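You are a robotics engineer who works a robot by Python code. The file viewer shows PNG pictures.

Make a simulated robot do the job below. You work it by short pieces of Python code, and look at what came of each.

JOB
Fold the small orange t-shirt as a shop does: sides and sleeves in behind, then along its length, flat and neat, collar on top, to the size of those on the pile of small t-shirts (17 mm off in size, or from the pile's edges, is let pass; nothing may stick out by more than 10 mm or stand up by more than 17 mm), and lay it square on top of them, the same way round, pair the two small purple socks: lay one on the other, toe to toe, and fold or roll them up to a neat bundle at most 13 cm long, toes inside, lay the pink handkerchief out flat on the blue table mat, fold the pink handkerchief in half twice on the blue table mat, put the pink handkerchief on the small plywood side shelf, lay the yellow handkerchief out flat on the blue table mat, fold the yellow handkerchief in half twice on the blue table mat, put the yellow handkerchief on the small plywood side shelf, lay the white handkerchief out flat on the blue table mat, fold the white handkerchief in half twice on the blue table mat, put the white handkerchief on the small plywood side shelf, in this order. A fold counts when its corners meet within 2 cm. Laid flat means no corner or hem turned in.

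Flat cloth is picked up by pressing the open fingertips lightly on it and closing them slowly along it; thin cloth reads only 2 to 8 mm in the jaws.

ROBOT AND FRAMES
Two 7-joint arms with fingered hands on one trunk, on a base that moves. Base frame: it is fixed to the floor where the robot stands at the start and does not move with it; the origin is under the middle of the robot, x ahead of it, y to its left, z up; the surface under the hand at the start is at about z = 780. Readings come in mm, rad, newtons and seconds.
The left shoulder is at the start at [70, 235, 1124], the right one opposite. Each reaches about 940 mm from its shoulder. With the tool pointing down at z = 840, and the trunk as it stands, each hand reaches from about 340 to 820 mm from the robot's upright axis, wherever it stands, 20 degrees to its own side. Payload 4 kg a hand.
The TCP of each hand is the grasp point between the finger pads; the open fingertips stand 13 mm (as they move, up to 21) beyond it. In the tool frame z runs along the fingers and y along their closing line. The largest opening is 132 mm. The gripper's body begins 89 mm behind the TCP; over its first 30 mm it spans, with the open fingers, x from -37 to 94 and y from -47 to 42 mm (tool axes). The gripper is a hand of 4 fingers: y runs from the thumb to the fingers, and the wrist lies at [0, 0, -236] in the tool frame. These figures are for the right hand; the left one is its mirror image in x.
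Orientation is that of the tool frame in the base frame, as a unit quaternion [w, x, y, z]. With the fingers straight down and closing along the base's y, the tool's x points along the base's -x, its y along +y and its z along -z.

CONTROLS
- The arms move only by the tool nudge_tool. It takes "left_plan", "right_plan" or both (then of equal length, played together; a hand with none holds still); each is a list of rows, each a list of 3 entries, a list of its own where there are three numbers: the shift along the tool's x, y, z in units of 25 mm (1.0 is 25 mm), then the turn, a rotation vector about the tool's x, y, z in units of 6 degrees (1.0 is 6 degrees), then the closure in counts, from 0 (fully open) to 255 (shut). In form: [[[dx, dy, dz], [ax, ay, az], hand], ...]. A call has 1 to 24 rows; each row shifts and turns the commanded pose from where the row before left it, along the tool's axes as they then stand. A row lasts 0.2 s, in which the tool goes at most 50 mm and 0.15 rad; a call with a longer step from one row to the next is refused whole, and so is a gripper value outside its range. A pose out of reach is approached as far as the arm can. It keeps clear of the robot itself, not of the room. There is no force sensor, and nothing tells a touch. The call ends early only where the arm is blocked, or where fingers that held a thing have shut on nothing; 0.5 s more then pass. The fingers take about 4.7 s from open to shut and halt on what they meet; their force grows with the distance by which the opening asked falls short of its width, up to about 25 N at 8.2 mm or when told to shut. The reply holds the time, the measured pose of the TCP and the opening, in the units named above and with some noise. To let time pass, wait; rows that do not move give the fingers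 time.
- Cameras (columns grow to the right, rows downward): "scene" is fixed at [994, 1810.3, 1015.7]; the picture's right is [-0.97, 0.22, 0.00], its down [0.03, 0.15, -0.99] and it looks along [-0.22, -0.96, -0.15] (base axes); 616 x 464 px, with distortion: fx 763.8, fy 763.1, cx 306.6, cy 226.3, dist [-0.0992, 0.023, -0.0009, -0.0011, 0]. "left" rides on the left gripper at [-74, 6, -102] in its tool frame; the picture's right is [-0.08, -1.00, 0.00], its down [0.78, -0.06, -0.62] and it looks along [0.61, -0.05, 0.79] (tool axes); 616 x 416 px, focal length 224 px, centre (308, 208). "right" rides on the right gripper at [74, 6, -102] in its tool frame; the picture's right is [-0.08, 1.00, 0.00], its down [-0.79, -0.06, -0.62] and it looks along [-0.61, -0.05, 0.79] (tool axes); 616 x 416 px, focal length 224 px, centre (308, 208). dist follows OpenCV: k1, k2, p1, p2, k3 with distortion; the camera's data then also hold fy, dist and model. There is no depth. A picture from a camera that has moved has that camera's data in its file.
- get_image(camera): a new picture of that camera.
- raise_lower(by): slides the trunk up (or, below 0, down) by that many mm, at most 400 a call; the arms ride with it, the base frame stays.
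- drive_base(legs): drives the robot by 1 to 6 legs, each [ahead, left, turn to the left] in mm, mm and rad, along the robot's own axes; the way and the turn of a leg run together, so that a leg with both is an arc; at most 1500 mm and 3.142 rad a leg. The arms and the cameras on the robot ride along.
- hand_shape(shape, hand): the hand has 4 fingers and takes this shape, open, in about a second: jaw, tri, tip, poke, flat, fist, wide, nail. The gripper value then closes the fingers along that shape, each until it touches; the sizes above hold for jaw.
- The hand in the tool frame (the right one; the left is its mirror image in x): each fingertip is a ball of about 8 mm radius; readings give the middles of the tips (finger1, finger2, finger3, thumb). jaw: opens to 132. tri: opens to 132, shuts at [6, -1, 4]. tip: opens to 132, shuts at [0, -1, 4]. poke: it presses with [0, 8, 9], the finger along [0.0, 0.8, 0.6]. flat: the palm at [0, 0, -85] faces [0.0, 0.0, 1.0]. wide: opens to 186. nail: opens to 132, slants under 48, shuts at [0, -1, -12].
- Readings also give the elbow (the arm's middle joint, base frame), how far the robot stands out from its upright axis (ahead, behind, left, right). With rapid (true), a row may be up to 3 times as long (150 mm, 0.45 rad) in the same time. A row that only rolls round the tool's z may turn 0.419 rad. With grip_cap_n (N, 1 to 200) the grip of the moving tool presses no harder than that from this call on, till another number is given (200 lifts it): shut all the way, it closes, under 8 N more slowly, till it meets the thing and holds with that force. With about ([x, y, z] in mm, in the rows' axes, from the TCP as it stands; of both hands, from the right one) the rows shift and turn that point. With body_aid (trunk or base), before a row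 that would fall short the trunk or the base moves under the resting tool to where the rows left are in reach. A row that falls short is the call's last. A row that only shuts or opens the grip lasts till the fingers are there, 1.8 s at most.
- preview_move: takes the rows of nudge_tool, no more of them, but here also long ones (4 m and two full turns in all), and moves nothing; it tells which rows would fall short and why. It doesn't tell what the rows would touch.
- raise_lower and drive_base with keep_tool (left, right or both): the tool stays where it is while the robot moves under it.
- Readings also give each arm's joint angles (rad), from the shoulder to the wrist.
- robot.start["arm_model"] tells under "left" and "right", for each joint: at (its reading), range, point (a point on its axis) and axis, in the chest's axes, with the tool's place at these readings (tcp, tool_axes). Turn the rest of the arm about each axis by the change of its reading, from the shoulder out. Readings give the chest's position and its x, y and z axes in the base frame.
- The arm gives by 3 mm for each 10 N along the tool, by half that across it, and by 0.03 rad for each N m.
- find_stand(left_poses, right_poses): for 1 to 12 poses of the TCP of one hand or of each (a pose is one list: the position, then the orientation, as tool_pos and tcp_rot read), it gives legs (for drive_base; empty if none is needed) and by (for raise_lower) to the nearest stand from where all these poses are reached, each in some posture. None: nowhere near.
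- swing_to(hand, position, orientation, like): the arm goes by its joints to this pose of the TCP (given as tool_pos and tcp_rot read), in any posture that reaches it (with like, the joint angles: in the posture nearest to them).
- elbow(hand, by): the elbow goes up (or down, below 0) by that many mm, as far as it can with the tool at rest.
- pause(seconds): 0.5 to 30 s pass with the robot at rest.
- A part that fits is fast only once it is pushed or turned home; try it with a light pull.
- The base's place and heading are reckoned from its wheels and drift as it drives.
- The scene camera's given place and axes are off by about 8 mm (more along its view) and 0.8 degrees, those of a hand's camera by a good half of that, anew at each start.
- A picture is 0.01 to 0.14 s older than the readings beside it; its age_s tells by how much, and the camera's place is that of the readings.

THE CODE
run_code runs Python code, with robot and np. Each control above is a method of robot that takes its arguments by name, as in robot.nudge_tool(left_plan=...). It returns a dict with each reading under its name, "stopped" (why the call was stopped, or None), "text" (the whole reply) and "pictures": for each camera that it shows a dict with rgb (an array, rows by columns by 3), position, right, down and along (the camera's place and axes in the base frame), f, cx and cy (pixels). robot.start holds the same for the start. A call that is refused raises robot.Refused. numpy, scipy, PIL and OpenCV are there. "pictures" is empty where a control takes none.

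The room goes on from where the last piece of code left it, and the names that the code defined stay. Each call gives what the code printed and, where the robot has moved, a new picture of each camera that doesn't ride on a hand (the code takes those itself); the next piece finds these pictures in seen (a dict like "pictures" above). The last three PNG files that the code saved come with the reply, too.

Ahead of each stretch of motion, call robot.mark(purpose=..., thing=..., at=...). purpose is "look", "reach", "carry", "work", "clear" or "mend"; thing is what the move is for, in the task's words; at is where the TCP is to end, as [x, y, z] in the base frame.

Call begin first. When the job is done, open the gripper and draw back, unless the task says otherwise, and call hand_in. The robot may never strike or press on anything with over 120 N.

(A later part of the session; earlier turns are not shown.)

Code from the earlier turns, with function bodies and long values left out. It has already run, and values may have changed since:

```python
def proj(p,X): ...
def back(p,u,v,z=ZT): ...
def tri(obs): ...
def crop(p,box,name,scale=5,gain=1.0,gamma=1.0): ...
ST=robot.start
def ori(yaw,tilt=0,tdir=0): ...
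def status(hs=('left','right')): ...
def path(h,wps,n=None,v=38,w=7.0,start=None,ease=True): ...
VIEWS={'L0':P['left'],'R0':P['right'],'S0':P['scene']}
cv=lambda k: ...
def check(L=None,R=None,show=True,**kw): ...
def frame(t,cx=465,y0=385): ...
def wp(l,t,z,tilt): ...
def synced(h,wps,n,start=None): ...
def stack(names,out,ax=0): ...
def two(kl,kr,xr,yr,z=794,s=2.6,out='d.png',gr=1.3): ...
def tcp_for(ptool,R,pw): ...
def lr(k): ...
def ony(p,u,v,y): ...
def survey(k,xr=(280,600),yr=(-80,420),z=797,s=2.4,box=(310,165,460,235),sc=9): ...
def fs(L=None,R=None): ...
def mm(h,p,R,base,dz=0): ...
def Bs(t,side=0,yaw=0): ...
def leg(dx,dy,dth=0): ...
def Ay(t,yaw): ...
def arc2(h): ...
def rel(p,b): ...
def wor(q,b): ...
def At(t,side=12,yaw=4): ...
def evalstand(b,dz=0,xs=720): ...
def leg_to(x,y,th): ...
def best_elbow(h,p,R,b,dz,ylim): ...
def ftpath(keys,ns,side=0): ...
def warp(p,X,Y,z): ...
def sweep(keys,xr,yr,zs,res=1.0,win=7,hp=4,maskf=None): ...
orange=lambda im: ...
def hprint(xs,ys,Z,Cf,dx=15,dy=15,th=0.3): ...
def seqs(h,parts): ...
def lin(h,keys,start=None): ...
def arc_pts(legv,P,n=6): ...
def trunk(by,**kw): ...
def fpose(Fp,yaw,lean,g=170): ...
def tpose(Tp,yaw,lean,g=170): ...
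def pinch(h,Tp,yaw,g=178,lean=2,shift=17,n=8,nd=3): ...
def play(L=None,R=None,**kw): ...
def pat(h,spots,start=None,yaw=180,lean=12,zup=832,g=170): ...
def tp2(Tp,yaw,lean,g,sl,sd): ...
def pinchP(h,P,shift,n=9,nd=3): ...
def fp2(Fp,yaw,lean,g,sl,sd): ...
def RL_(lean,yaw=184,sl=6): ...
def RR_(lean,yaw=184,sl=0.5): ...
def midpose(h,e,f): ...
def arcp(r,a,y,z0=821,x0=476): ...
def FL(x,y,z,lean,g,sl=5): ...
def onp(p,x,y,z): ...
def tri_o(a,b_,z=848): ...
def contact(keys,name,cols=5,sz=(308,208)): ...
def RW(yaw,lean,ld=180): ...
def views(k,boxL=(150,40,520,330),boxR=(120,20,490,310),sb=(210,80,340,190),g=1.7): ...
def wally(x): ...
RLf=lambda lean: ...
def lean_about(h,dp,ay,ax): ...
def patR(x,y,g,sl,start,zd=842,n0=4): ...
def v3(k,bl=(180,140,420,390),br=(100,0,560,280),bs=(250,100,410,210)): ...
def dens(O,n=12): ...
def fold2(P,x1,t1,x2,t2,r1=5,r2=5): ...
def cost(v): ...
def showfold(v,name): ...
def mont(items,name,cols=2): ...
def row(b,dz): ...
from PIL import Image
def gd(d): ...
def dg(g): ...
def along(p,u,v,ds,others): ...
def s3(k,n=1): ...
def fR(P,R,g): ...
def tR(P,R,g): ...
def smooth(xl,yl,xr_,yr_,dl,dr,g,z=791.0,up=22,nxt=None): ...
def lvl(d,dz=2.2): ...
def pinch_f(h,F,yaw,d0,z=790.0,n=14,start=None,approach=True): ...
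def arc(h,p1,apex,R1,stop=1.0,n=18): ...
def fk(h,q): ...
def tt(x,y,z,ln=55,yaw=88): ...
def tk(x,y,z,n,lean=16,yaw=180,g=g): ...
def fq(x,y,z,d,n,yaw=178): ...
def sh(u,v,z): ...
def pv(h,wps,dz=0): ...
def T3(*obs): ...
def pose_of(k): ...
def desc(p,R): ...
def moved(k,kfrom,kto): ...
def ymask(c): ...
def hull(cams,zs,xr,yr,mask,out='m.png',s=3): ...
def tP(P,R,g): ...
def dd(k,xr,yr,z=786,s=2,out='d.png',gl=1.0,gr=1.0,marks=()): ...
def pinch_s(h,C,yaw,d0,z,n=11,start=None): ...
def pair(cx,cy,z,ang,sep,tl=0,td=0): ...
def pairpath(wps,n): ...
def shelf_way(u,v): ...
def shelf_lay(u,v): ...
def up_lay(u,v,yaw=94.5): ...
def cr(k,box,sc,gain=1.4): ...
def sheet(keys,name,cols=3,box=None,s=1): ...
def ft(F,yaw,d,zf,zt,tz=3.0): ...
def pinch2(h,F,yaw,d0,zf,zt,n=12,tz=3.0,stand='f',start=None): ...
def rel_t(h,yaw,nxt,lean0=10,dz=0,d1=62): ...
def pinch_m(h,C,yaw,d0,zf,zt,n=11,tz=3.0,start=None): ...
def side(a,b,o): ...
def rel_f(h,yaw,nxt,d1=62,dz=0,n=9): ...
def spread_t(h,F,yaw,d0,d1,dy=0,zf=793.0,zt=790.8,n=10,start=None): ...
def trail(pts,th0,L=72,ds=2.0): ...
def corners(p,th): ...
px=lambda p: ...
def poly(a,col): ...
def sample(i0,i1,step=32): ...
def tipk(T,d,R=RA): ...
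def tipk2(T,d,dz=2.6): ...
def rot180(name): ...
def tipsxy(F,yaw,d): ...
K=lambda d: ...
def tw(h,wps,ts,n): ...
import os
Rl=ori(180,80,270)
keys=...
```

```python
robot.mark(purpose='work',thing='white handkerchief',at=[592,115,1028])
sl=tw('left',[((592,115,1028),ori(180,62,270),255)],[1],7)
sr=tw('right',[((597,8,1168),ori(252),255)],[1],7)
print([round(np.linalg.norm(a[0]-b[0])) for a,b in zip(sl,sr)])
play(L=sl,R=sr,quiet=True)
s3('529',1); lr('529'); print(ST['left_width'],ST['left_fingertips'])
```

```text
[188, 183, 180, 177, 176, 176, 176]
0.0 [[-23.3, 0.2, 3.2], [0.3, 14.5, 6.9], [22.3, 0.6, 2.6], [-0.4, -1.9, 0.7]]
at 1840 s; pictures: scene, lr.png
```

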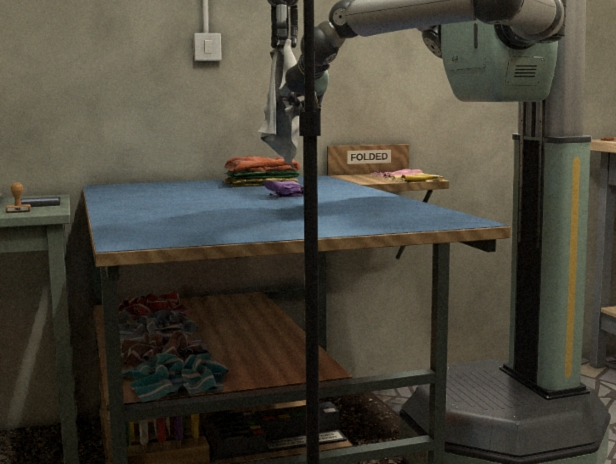

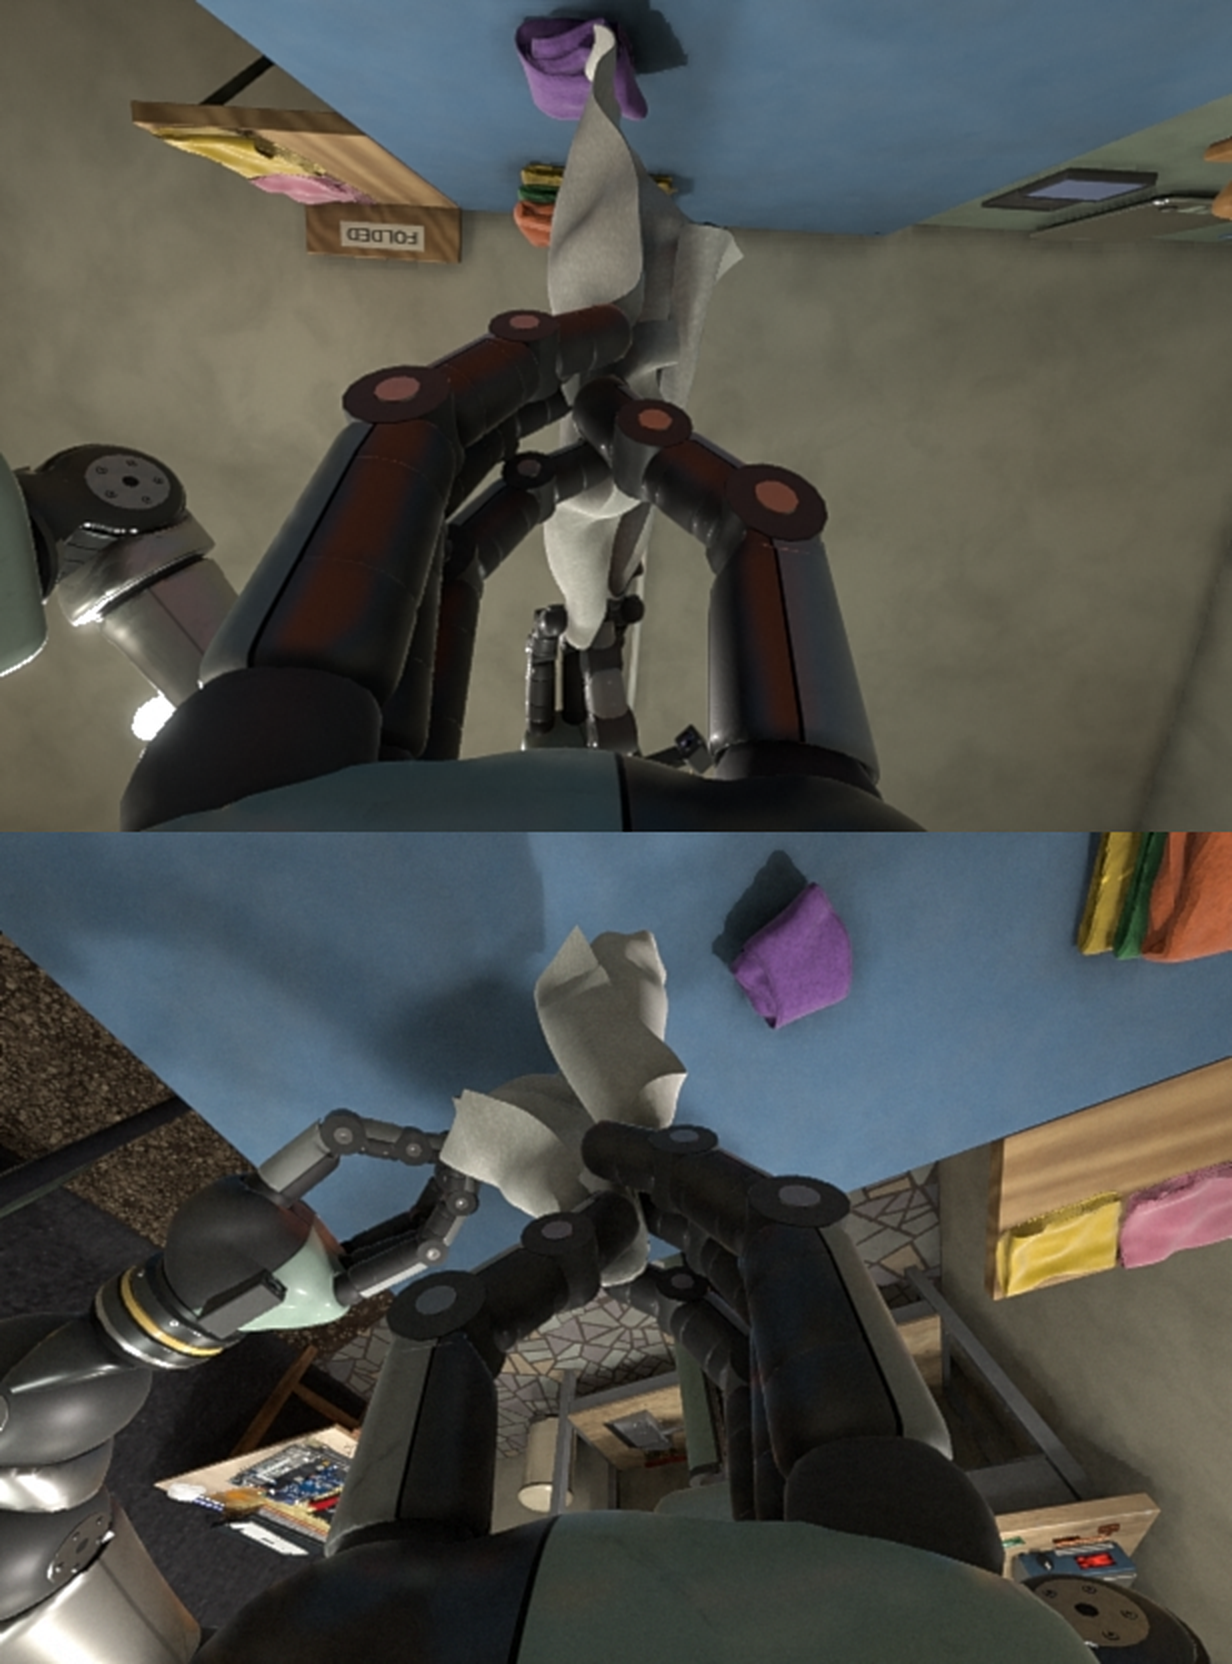

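```python
robot.mark(purpose='carry',thing='white handkerchief',at=[372,190,803])
SEP=185
p1=pair(640,97,1068,90,SEP)
wl=[((615,168,1052),ori(180,32,270),255),p1[0]]
wr=[((618,5,1125),ori(216),255),p1[1]]
sl=tw('left',wl,[1,2],12); sr=tw('right',wr,[1,2],12)
print([round(np.linalg.norm(a[0]-b[0])) for a,b in zip(sl,sr)])
play(L=sl,R=sr,quiet=True)
s3('530',1)
W=[pair(640,97,1035,90,SEP,4,0),pair(590,97,985,90,SEP,10,0),pair(505,97,908,90,SEP,15,0),pair(432,97,842,90,SEP,18,0),pair(395,97,816,90,SEP,14,0),pair(370,97,805,90,SEP,10,0)]
sl,sr=pairpath(W,16)
play(L=sl,R=sr,quiet=True)
s3('531',2); lr('530'); os.rename('lr.png','lr0.png'); lr('531'); status()
```

```text
[176, 176, 176, 177, 178, 179, 179, 180, 182, 184, 185, 185]
left pos [370.  189.7 805.4] err [-0.   0.2  0.4] rot err deg [-0.2  0.  -0.3] w 0.0 g 255 
   q [1.791, 0.524, -2.217, 2.363, -1.068, -0.412, 0.113] elbow [359.9, 427.2, 1261.1] 
   tips [[-23.3, 0.2, 3.2], [0.3, 14.5, 6.9], [22.3, 0.6, 2.6], [-0.4, -1.9, 0.7]]
right pos [371.6   4.5 804.7] err [ 1.6  0.  -0.3] rot err deg [ 0.2 -0.1 -0.1] w 0.0 g 255 
   q [1.784, 0.112, -2.126, 2.201, -1.098, -0.293, 0.476] elbow [414.9, -205.9, 1269.0] 
   tips [[23.1, 0.0, 1.5], [0.0, 13.3, 7.3], [-22.4, 0.9, 2.8], [-0.6, -1.7, 0.8]]
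t 1849.0 base [-7.8, 25.6, 0.033] chest [9.7, 28.4, 1212.5] stopped None
at 1852 s; pictures: scene, lr0.png, lr.png
```

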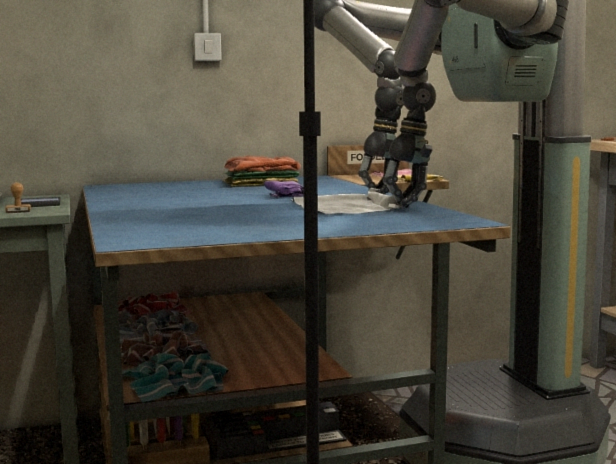

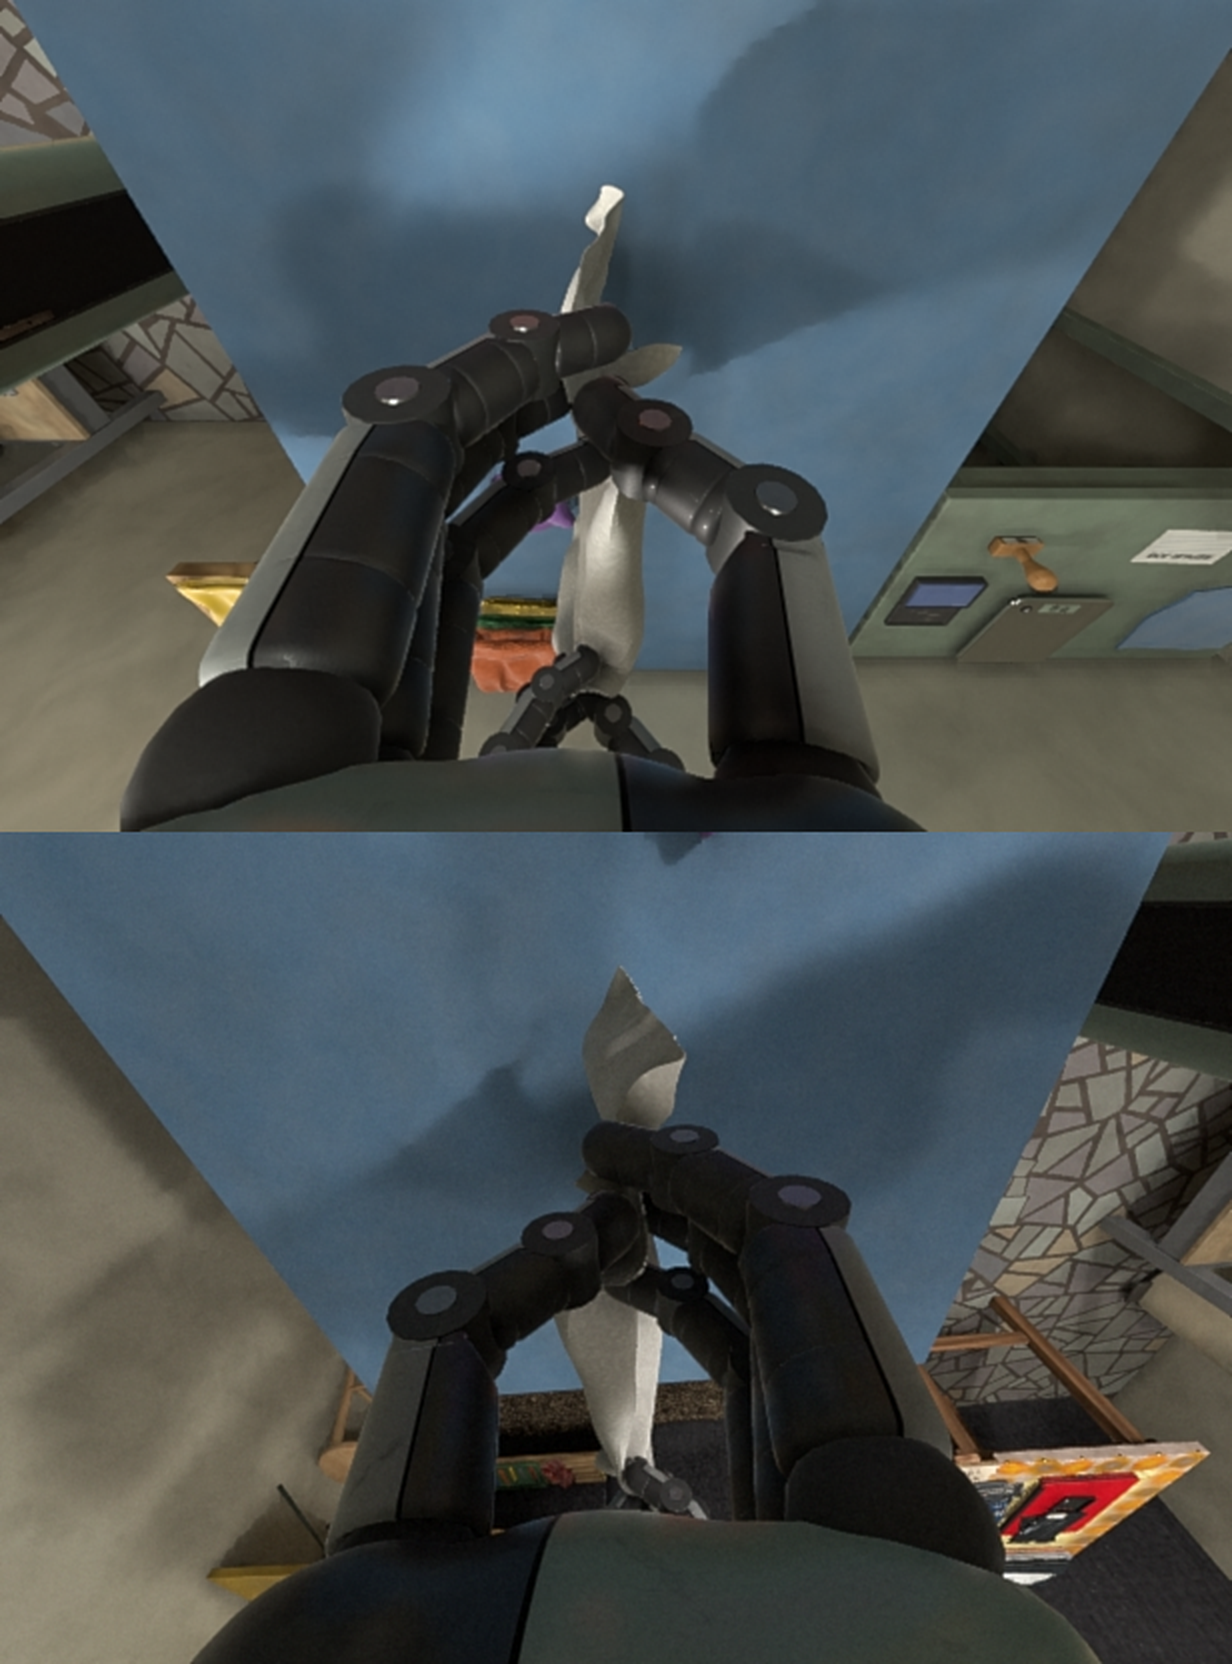

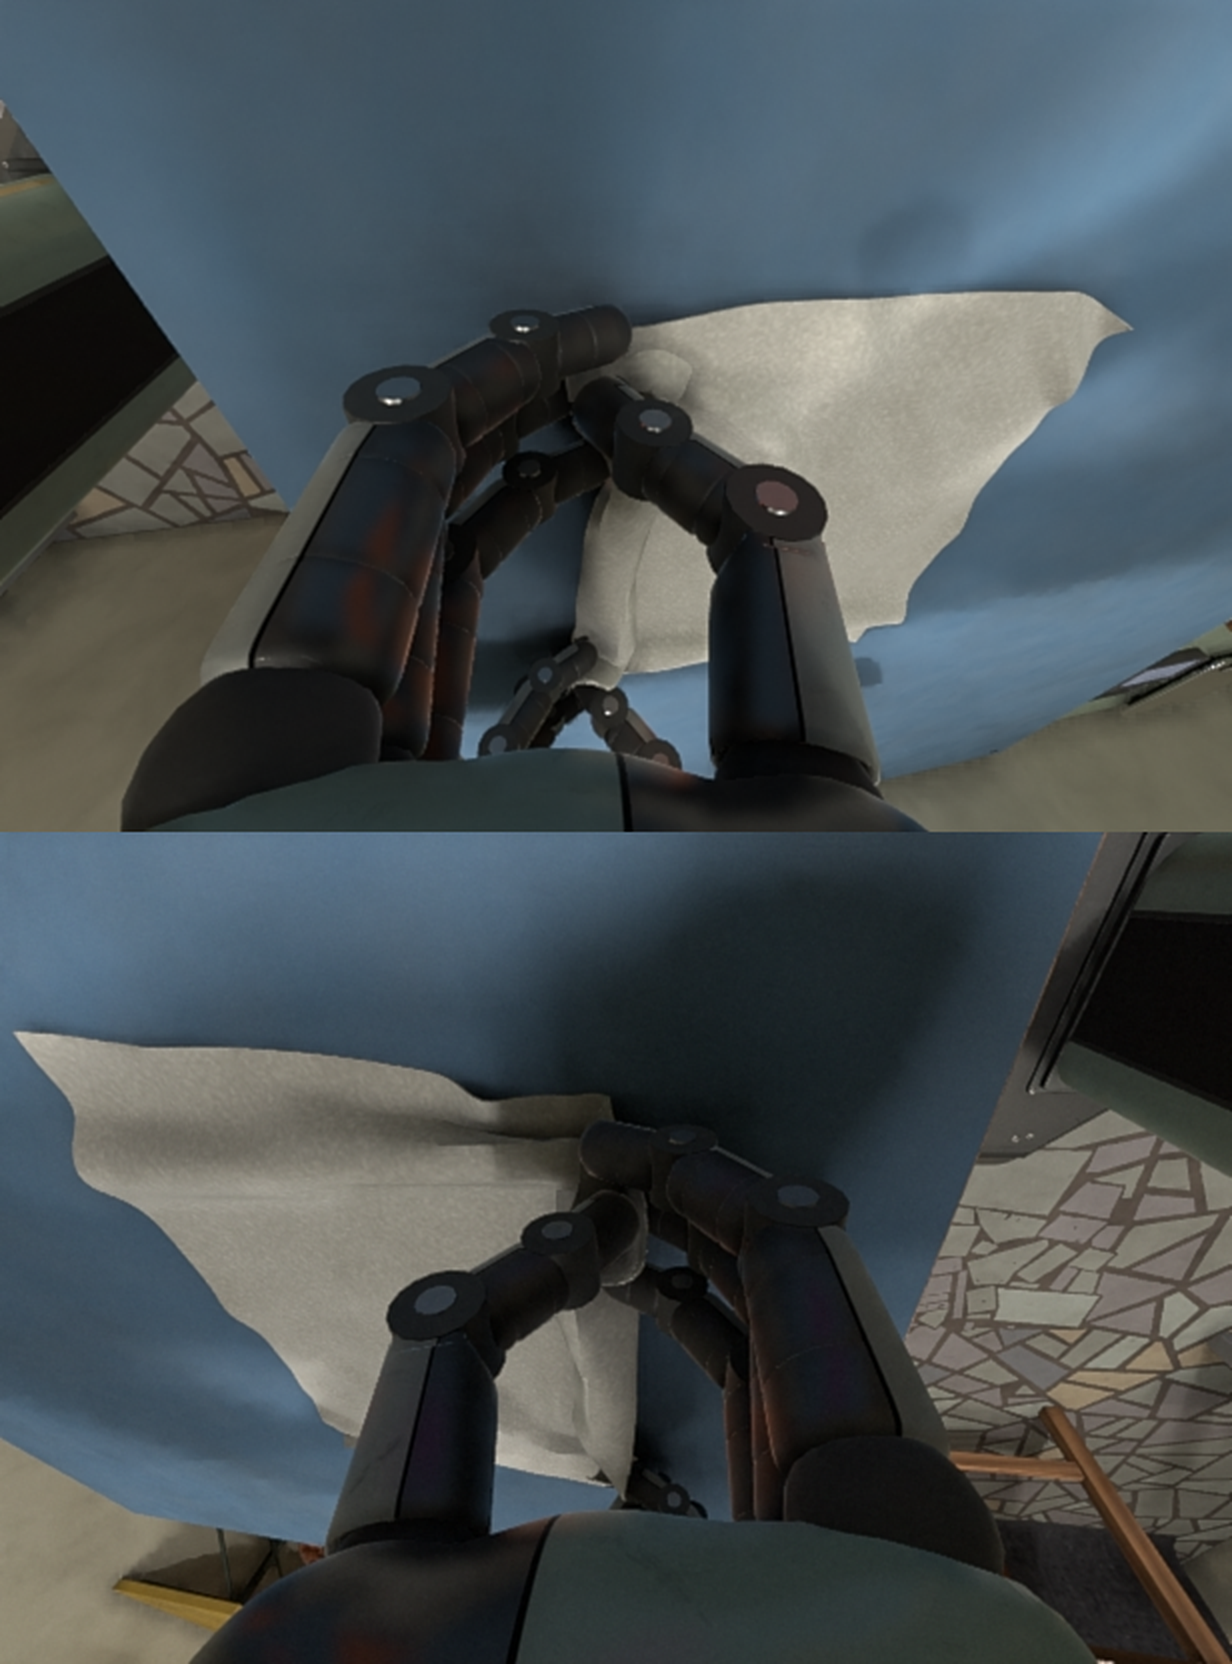

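```python
robot.mark(purpose='clear',thing='white handkerchief',at=[400,190,870])
sl=rel_t('left',180,[((405,200,885),ori(180),gd(62))],lean0=10,dz=-2)
sr=rel_t('right',180,[((405,-5,885),ori(180),gd(62))],lean0=10,dz=-2)
play(L=sl,R=sr,quiet=True)
s3('532',3); lr('532'); dd('532',(290,660),(-90,290),z=786,s=2,gl=1.3,gr=1.3)
```

```text
at 1856 s; pictures: scene, lr.png, d.png
```

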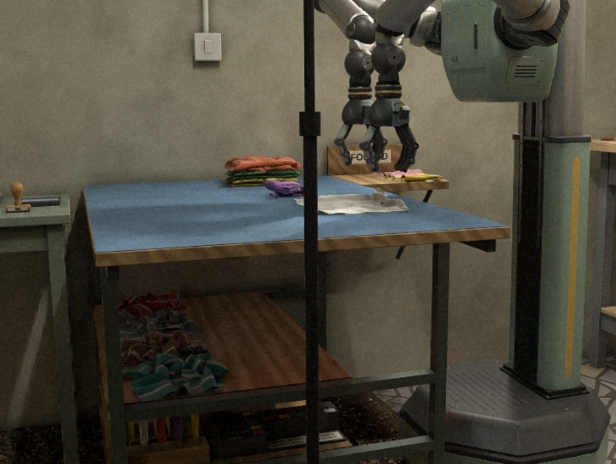

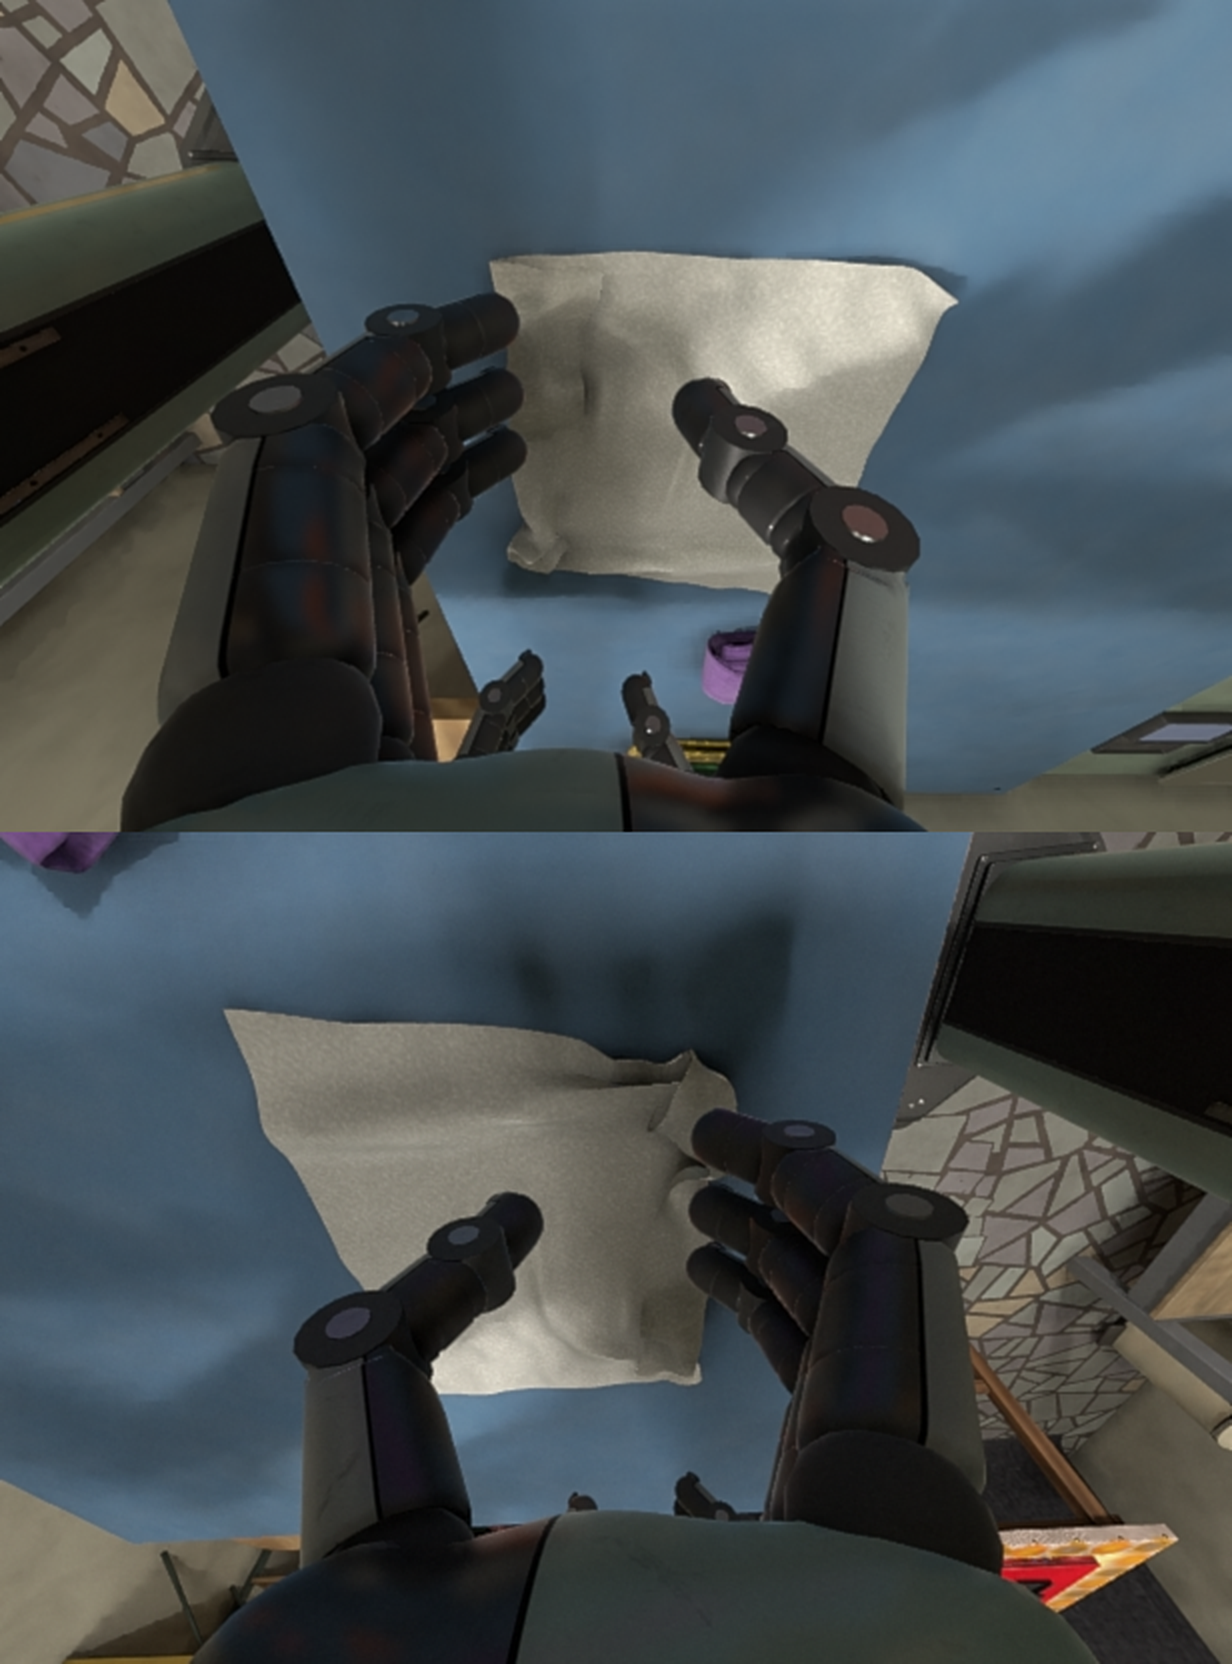

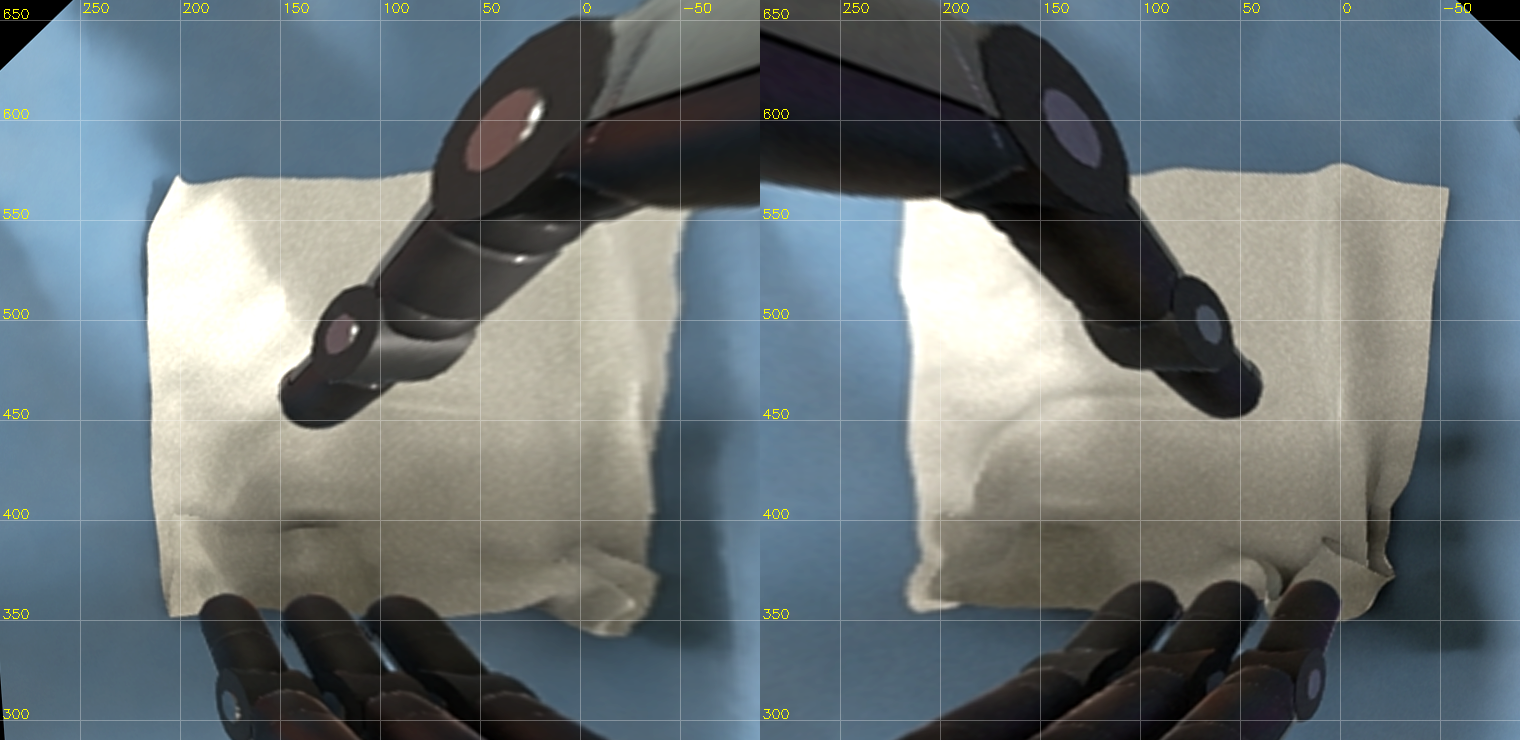

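```python
robot.mark(purpose='work',thing='white handkerchief',at=[338,176,803])
g=gd(56)
def stroke(h,A,Bp,yaw,z0=796.5,z1=795.5,lean=10,n=9,g=gd(56),up=25,start=None,napp=5):
    a=fpose((*A,z0+24),yaw,lean,g)
    s=path(h,[a],n=napp,start=start)
    e=(np.array(Bp)-np.array(A))/np.linalg.norm(np.array(Bp)-np.array(A))
    return s+lin(h,[fpose((*A,z0+7),yaw,lean,g)+(1,),fpose((*A,z0),yaw,lean,g)+(2,),fpose((*Bp,z1),yaw,lean,g)+(n,),fpose((*(np.array(Bp)+3*e),z1+up),yaw,lean,g)+(2,)],start=a)
sl=stroke('left',(393,170),(307,176),180,z0=797,z1=796)
sr=stroke('right',(379,8),(312,-36),208,z0=797,z1=795.5)
sl+=path('left',[((400,215,885),ori(180),gd(63))],n=5,start=sl[-1]); sr+=path('right',[((400,-40,885),ori(185),gd(63))],n=5,start=sr[-1])
print(len(sl),len(sr),check(L=sl[:24],R=sr[:24],show=False))
```

```text
24 24 True
at 1856 s; pictures: scene
```

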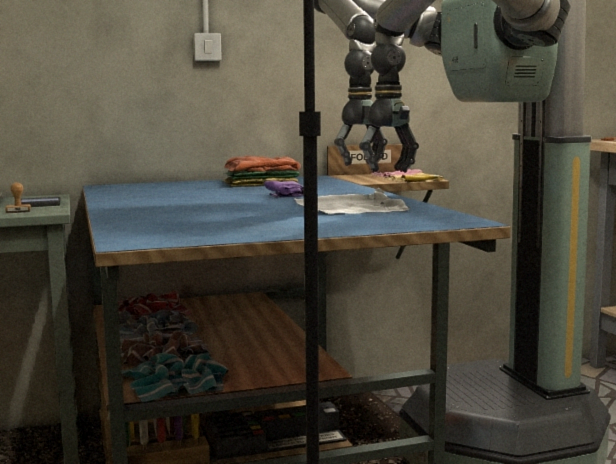

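```python
play(L=sl,R=sr,quiet=True)
s3('533',3); lr('533'); dd('533',(270,640),(-90,290),z=786,s=2,gl=1.3,gr=1.3)
```

```text
at 1861 s; pictures: scene, lr.png, d.png
```

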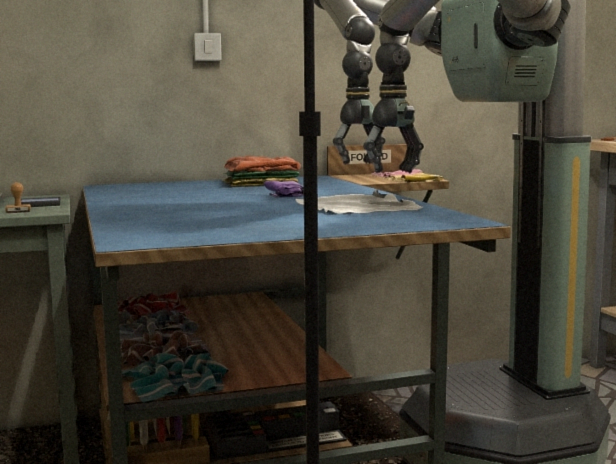

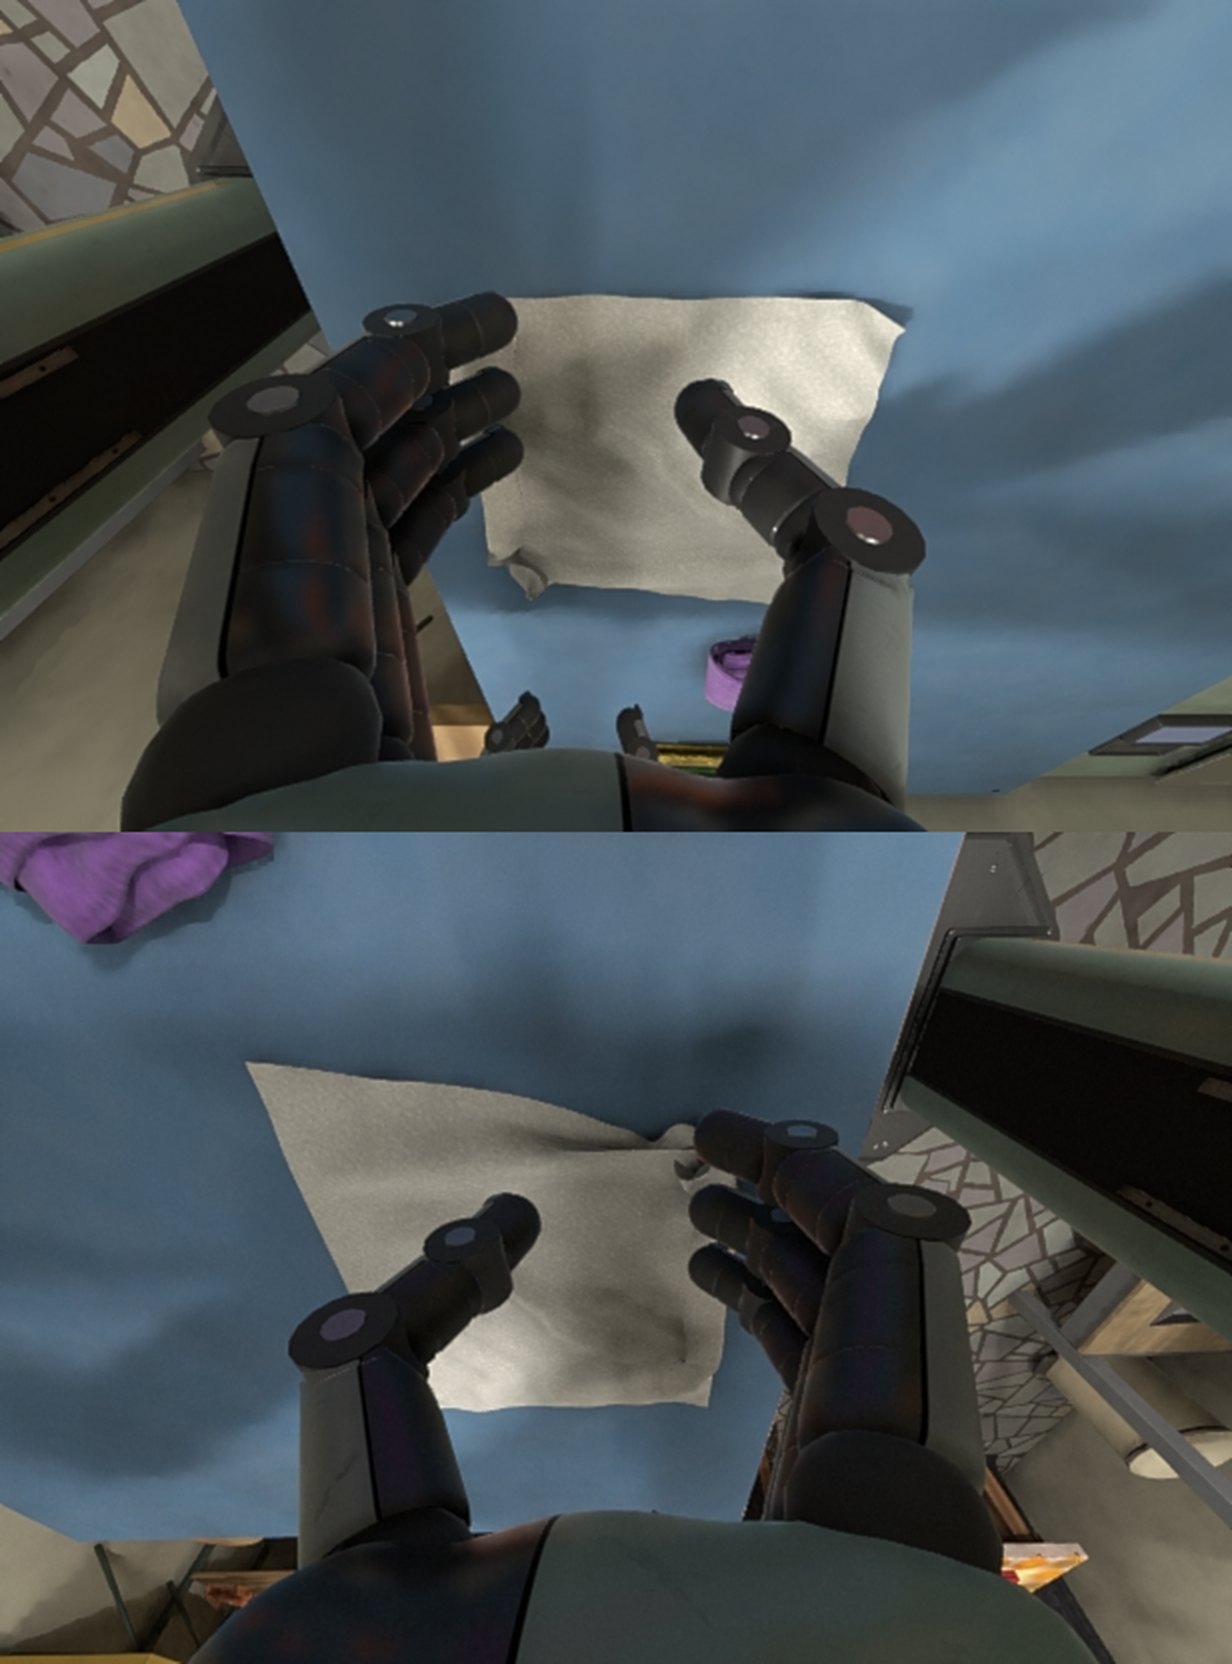

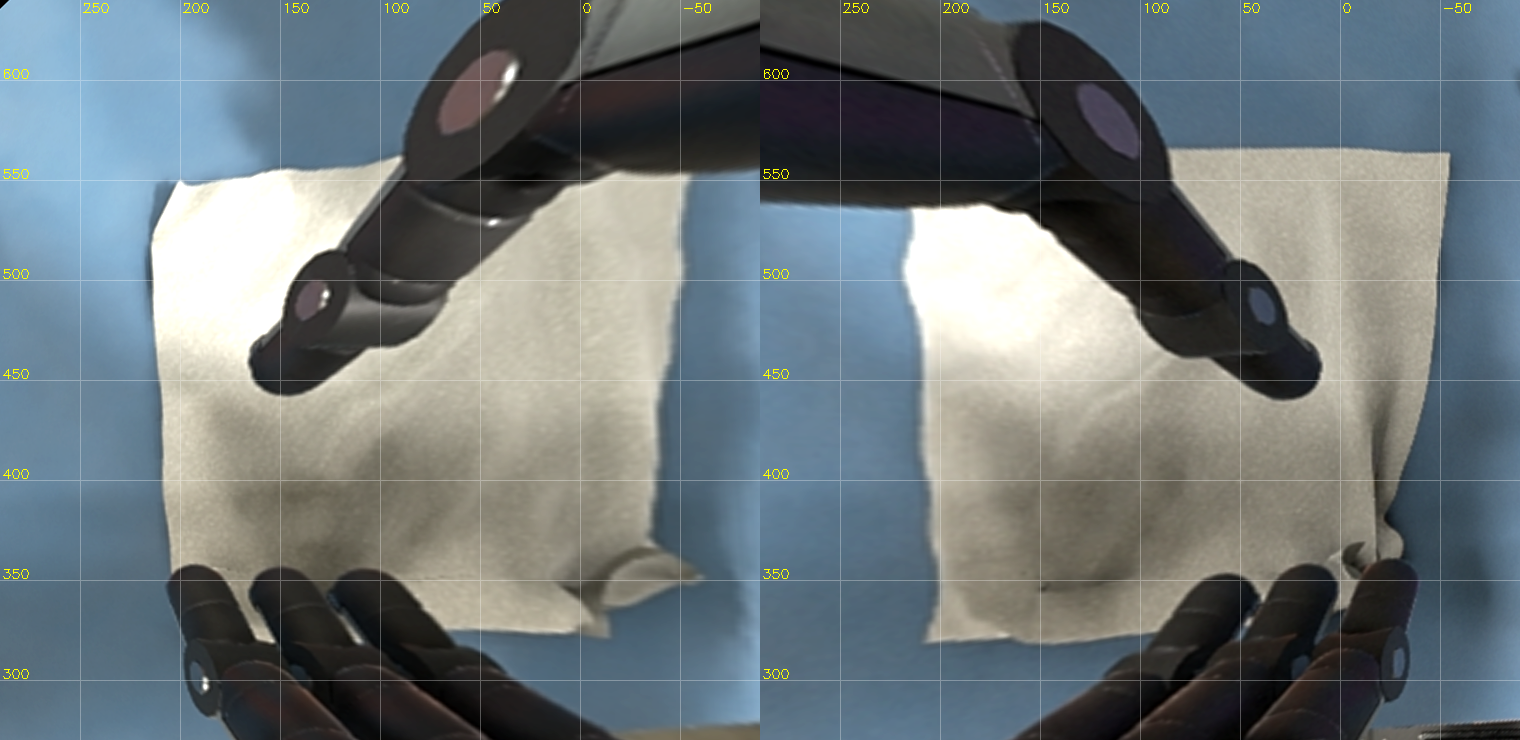

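```python
crop(VIEWS['L533'],(225,230,305,315),'a.png',scale=10,gain=1.7)
crop(VIEWS['R533'],(305,130,390,300),'b.png',scale=6,gain=1.7); side('a.png','b.png','o.png')
crop(VIEWS['S533'],(340,175,440,225),'s.png',scale=12,gain=1.5)
L9=cv('L533');R9=cv('R533');S9=cv('S533')
```

```text
at 1861 s; pictures: o.png, s.png
```

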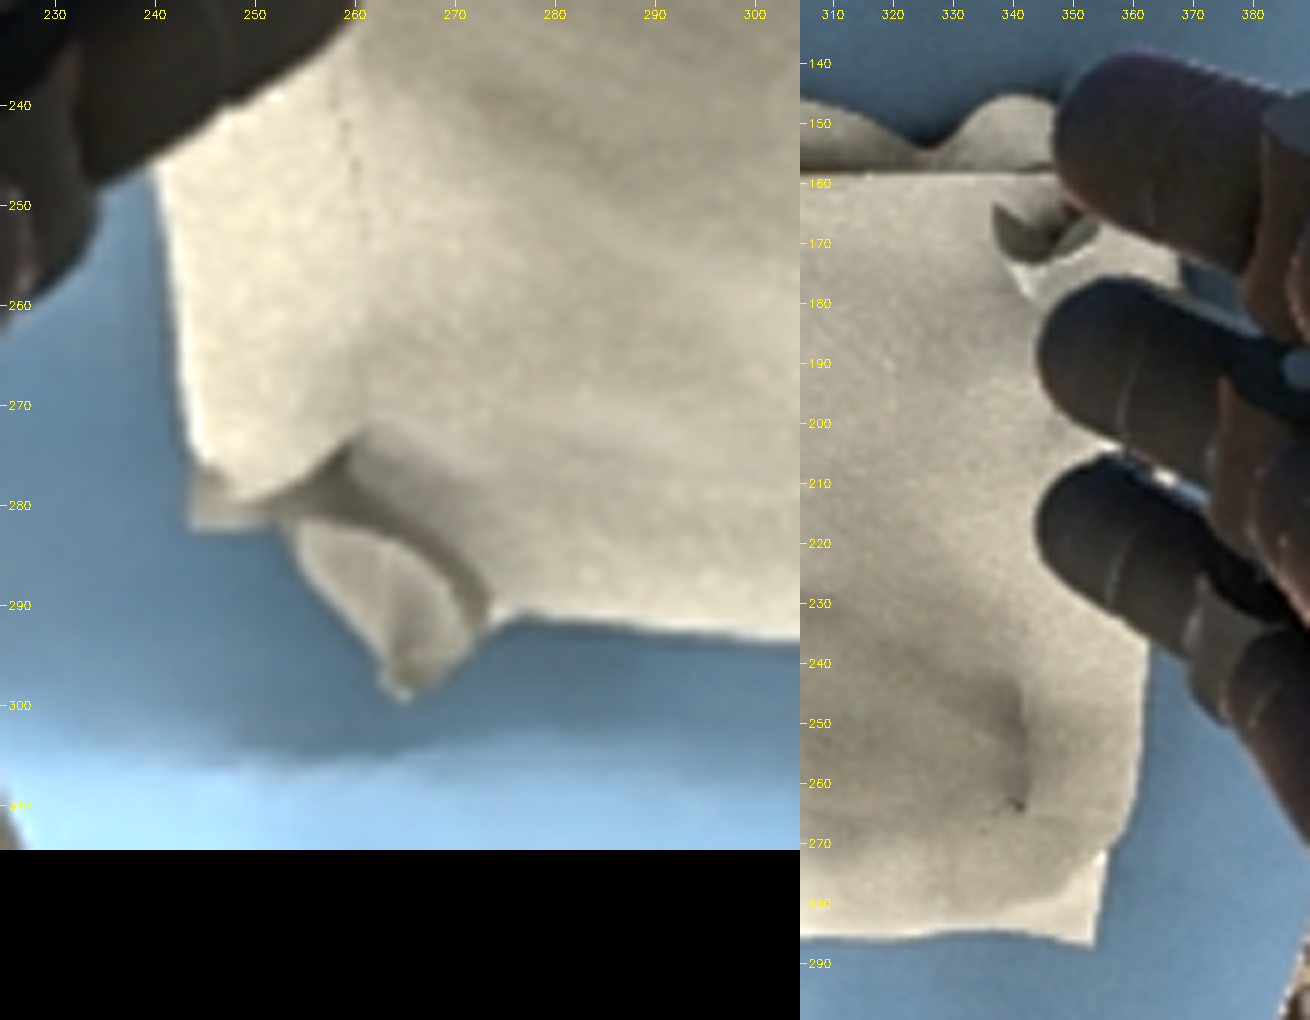

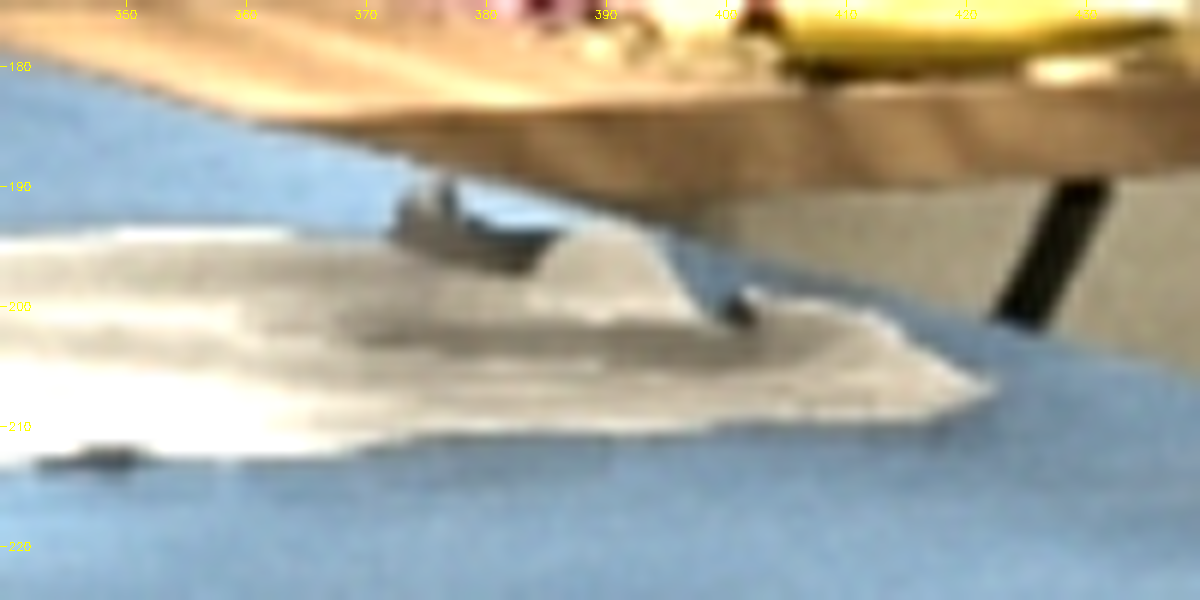

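```python
for o in [[(L9,265,299.5),(R9,337,164)],[(L9,265,299.5),(R9,343,172)],[(L9,265,299.5),(S9,376,189)],[(L9,274,291),(R9,337,164)],[(L9,249,280),(R9,357,172)],[(L9,243.5,282),(R9,368,170)],[(L9,261,272),(R9,343,180)]]:
    X,e=tri(o); print(X.round(),e,'L',proj(L9,X).round(),'R',proj(R9,X).round(),'S',proj(S9,X).round())
print(back(R9,343,145,786),back(R9,326,154,786))
crop(VIEWS['R533'],(310,135,375,195),'b.png',scale=14,gain=1.9)
crop(VIEWS['R532'],(310,95,380,200),'a.png',scale=8,gain=1.9); side('a.png','b.png','o.png')
```

```text
[365. -22. 807.] [array([ 5.2, -0.6]), array([8.3, 1.1])] L [270. 299.] R [345. 165.] S [375. 189.]
[362. -16. 811.] [array([ 3. , -0.4]), array([4.7, 0.6])] L [268. 299.] R [348. 173.] S [377. 187.]
[357. -30. 804.] [array([0.9, 0.6]), array([0.6, 0.2])] L [266. 300.] R [354. 155.] S [377. 189.]
[370. -17. 797.] [array([ 0.5, -0.1]), array([0.8, 0.1])] L [275. 291.] R [338. 164.] S [374. 193.]
[339.  -2. 787.] [array([ 5.5, -1. ]), array([7.7, 1.5])] L [254. 279.] R [365. 173.] S [387. 197.]
[330.  -6. 789.] [array([ 4.7, -1. ]), array([6.7, 1.4])] L [248. 281.] R [375. 171.] S [390. 196.]
[354.  10. 782.] [array([ 3.7, -0.4]), array([4.9, 0.7])] L [265. 272.] R [348. 181.] S [383. 200.]
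[365.3 -31.8 786. ] [381.  -22.2 786. ]
at 1861 s; pictures: o.png
```

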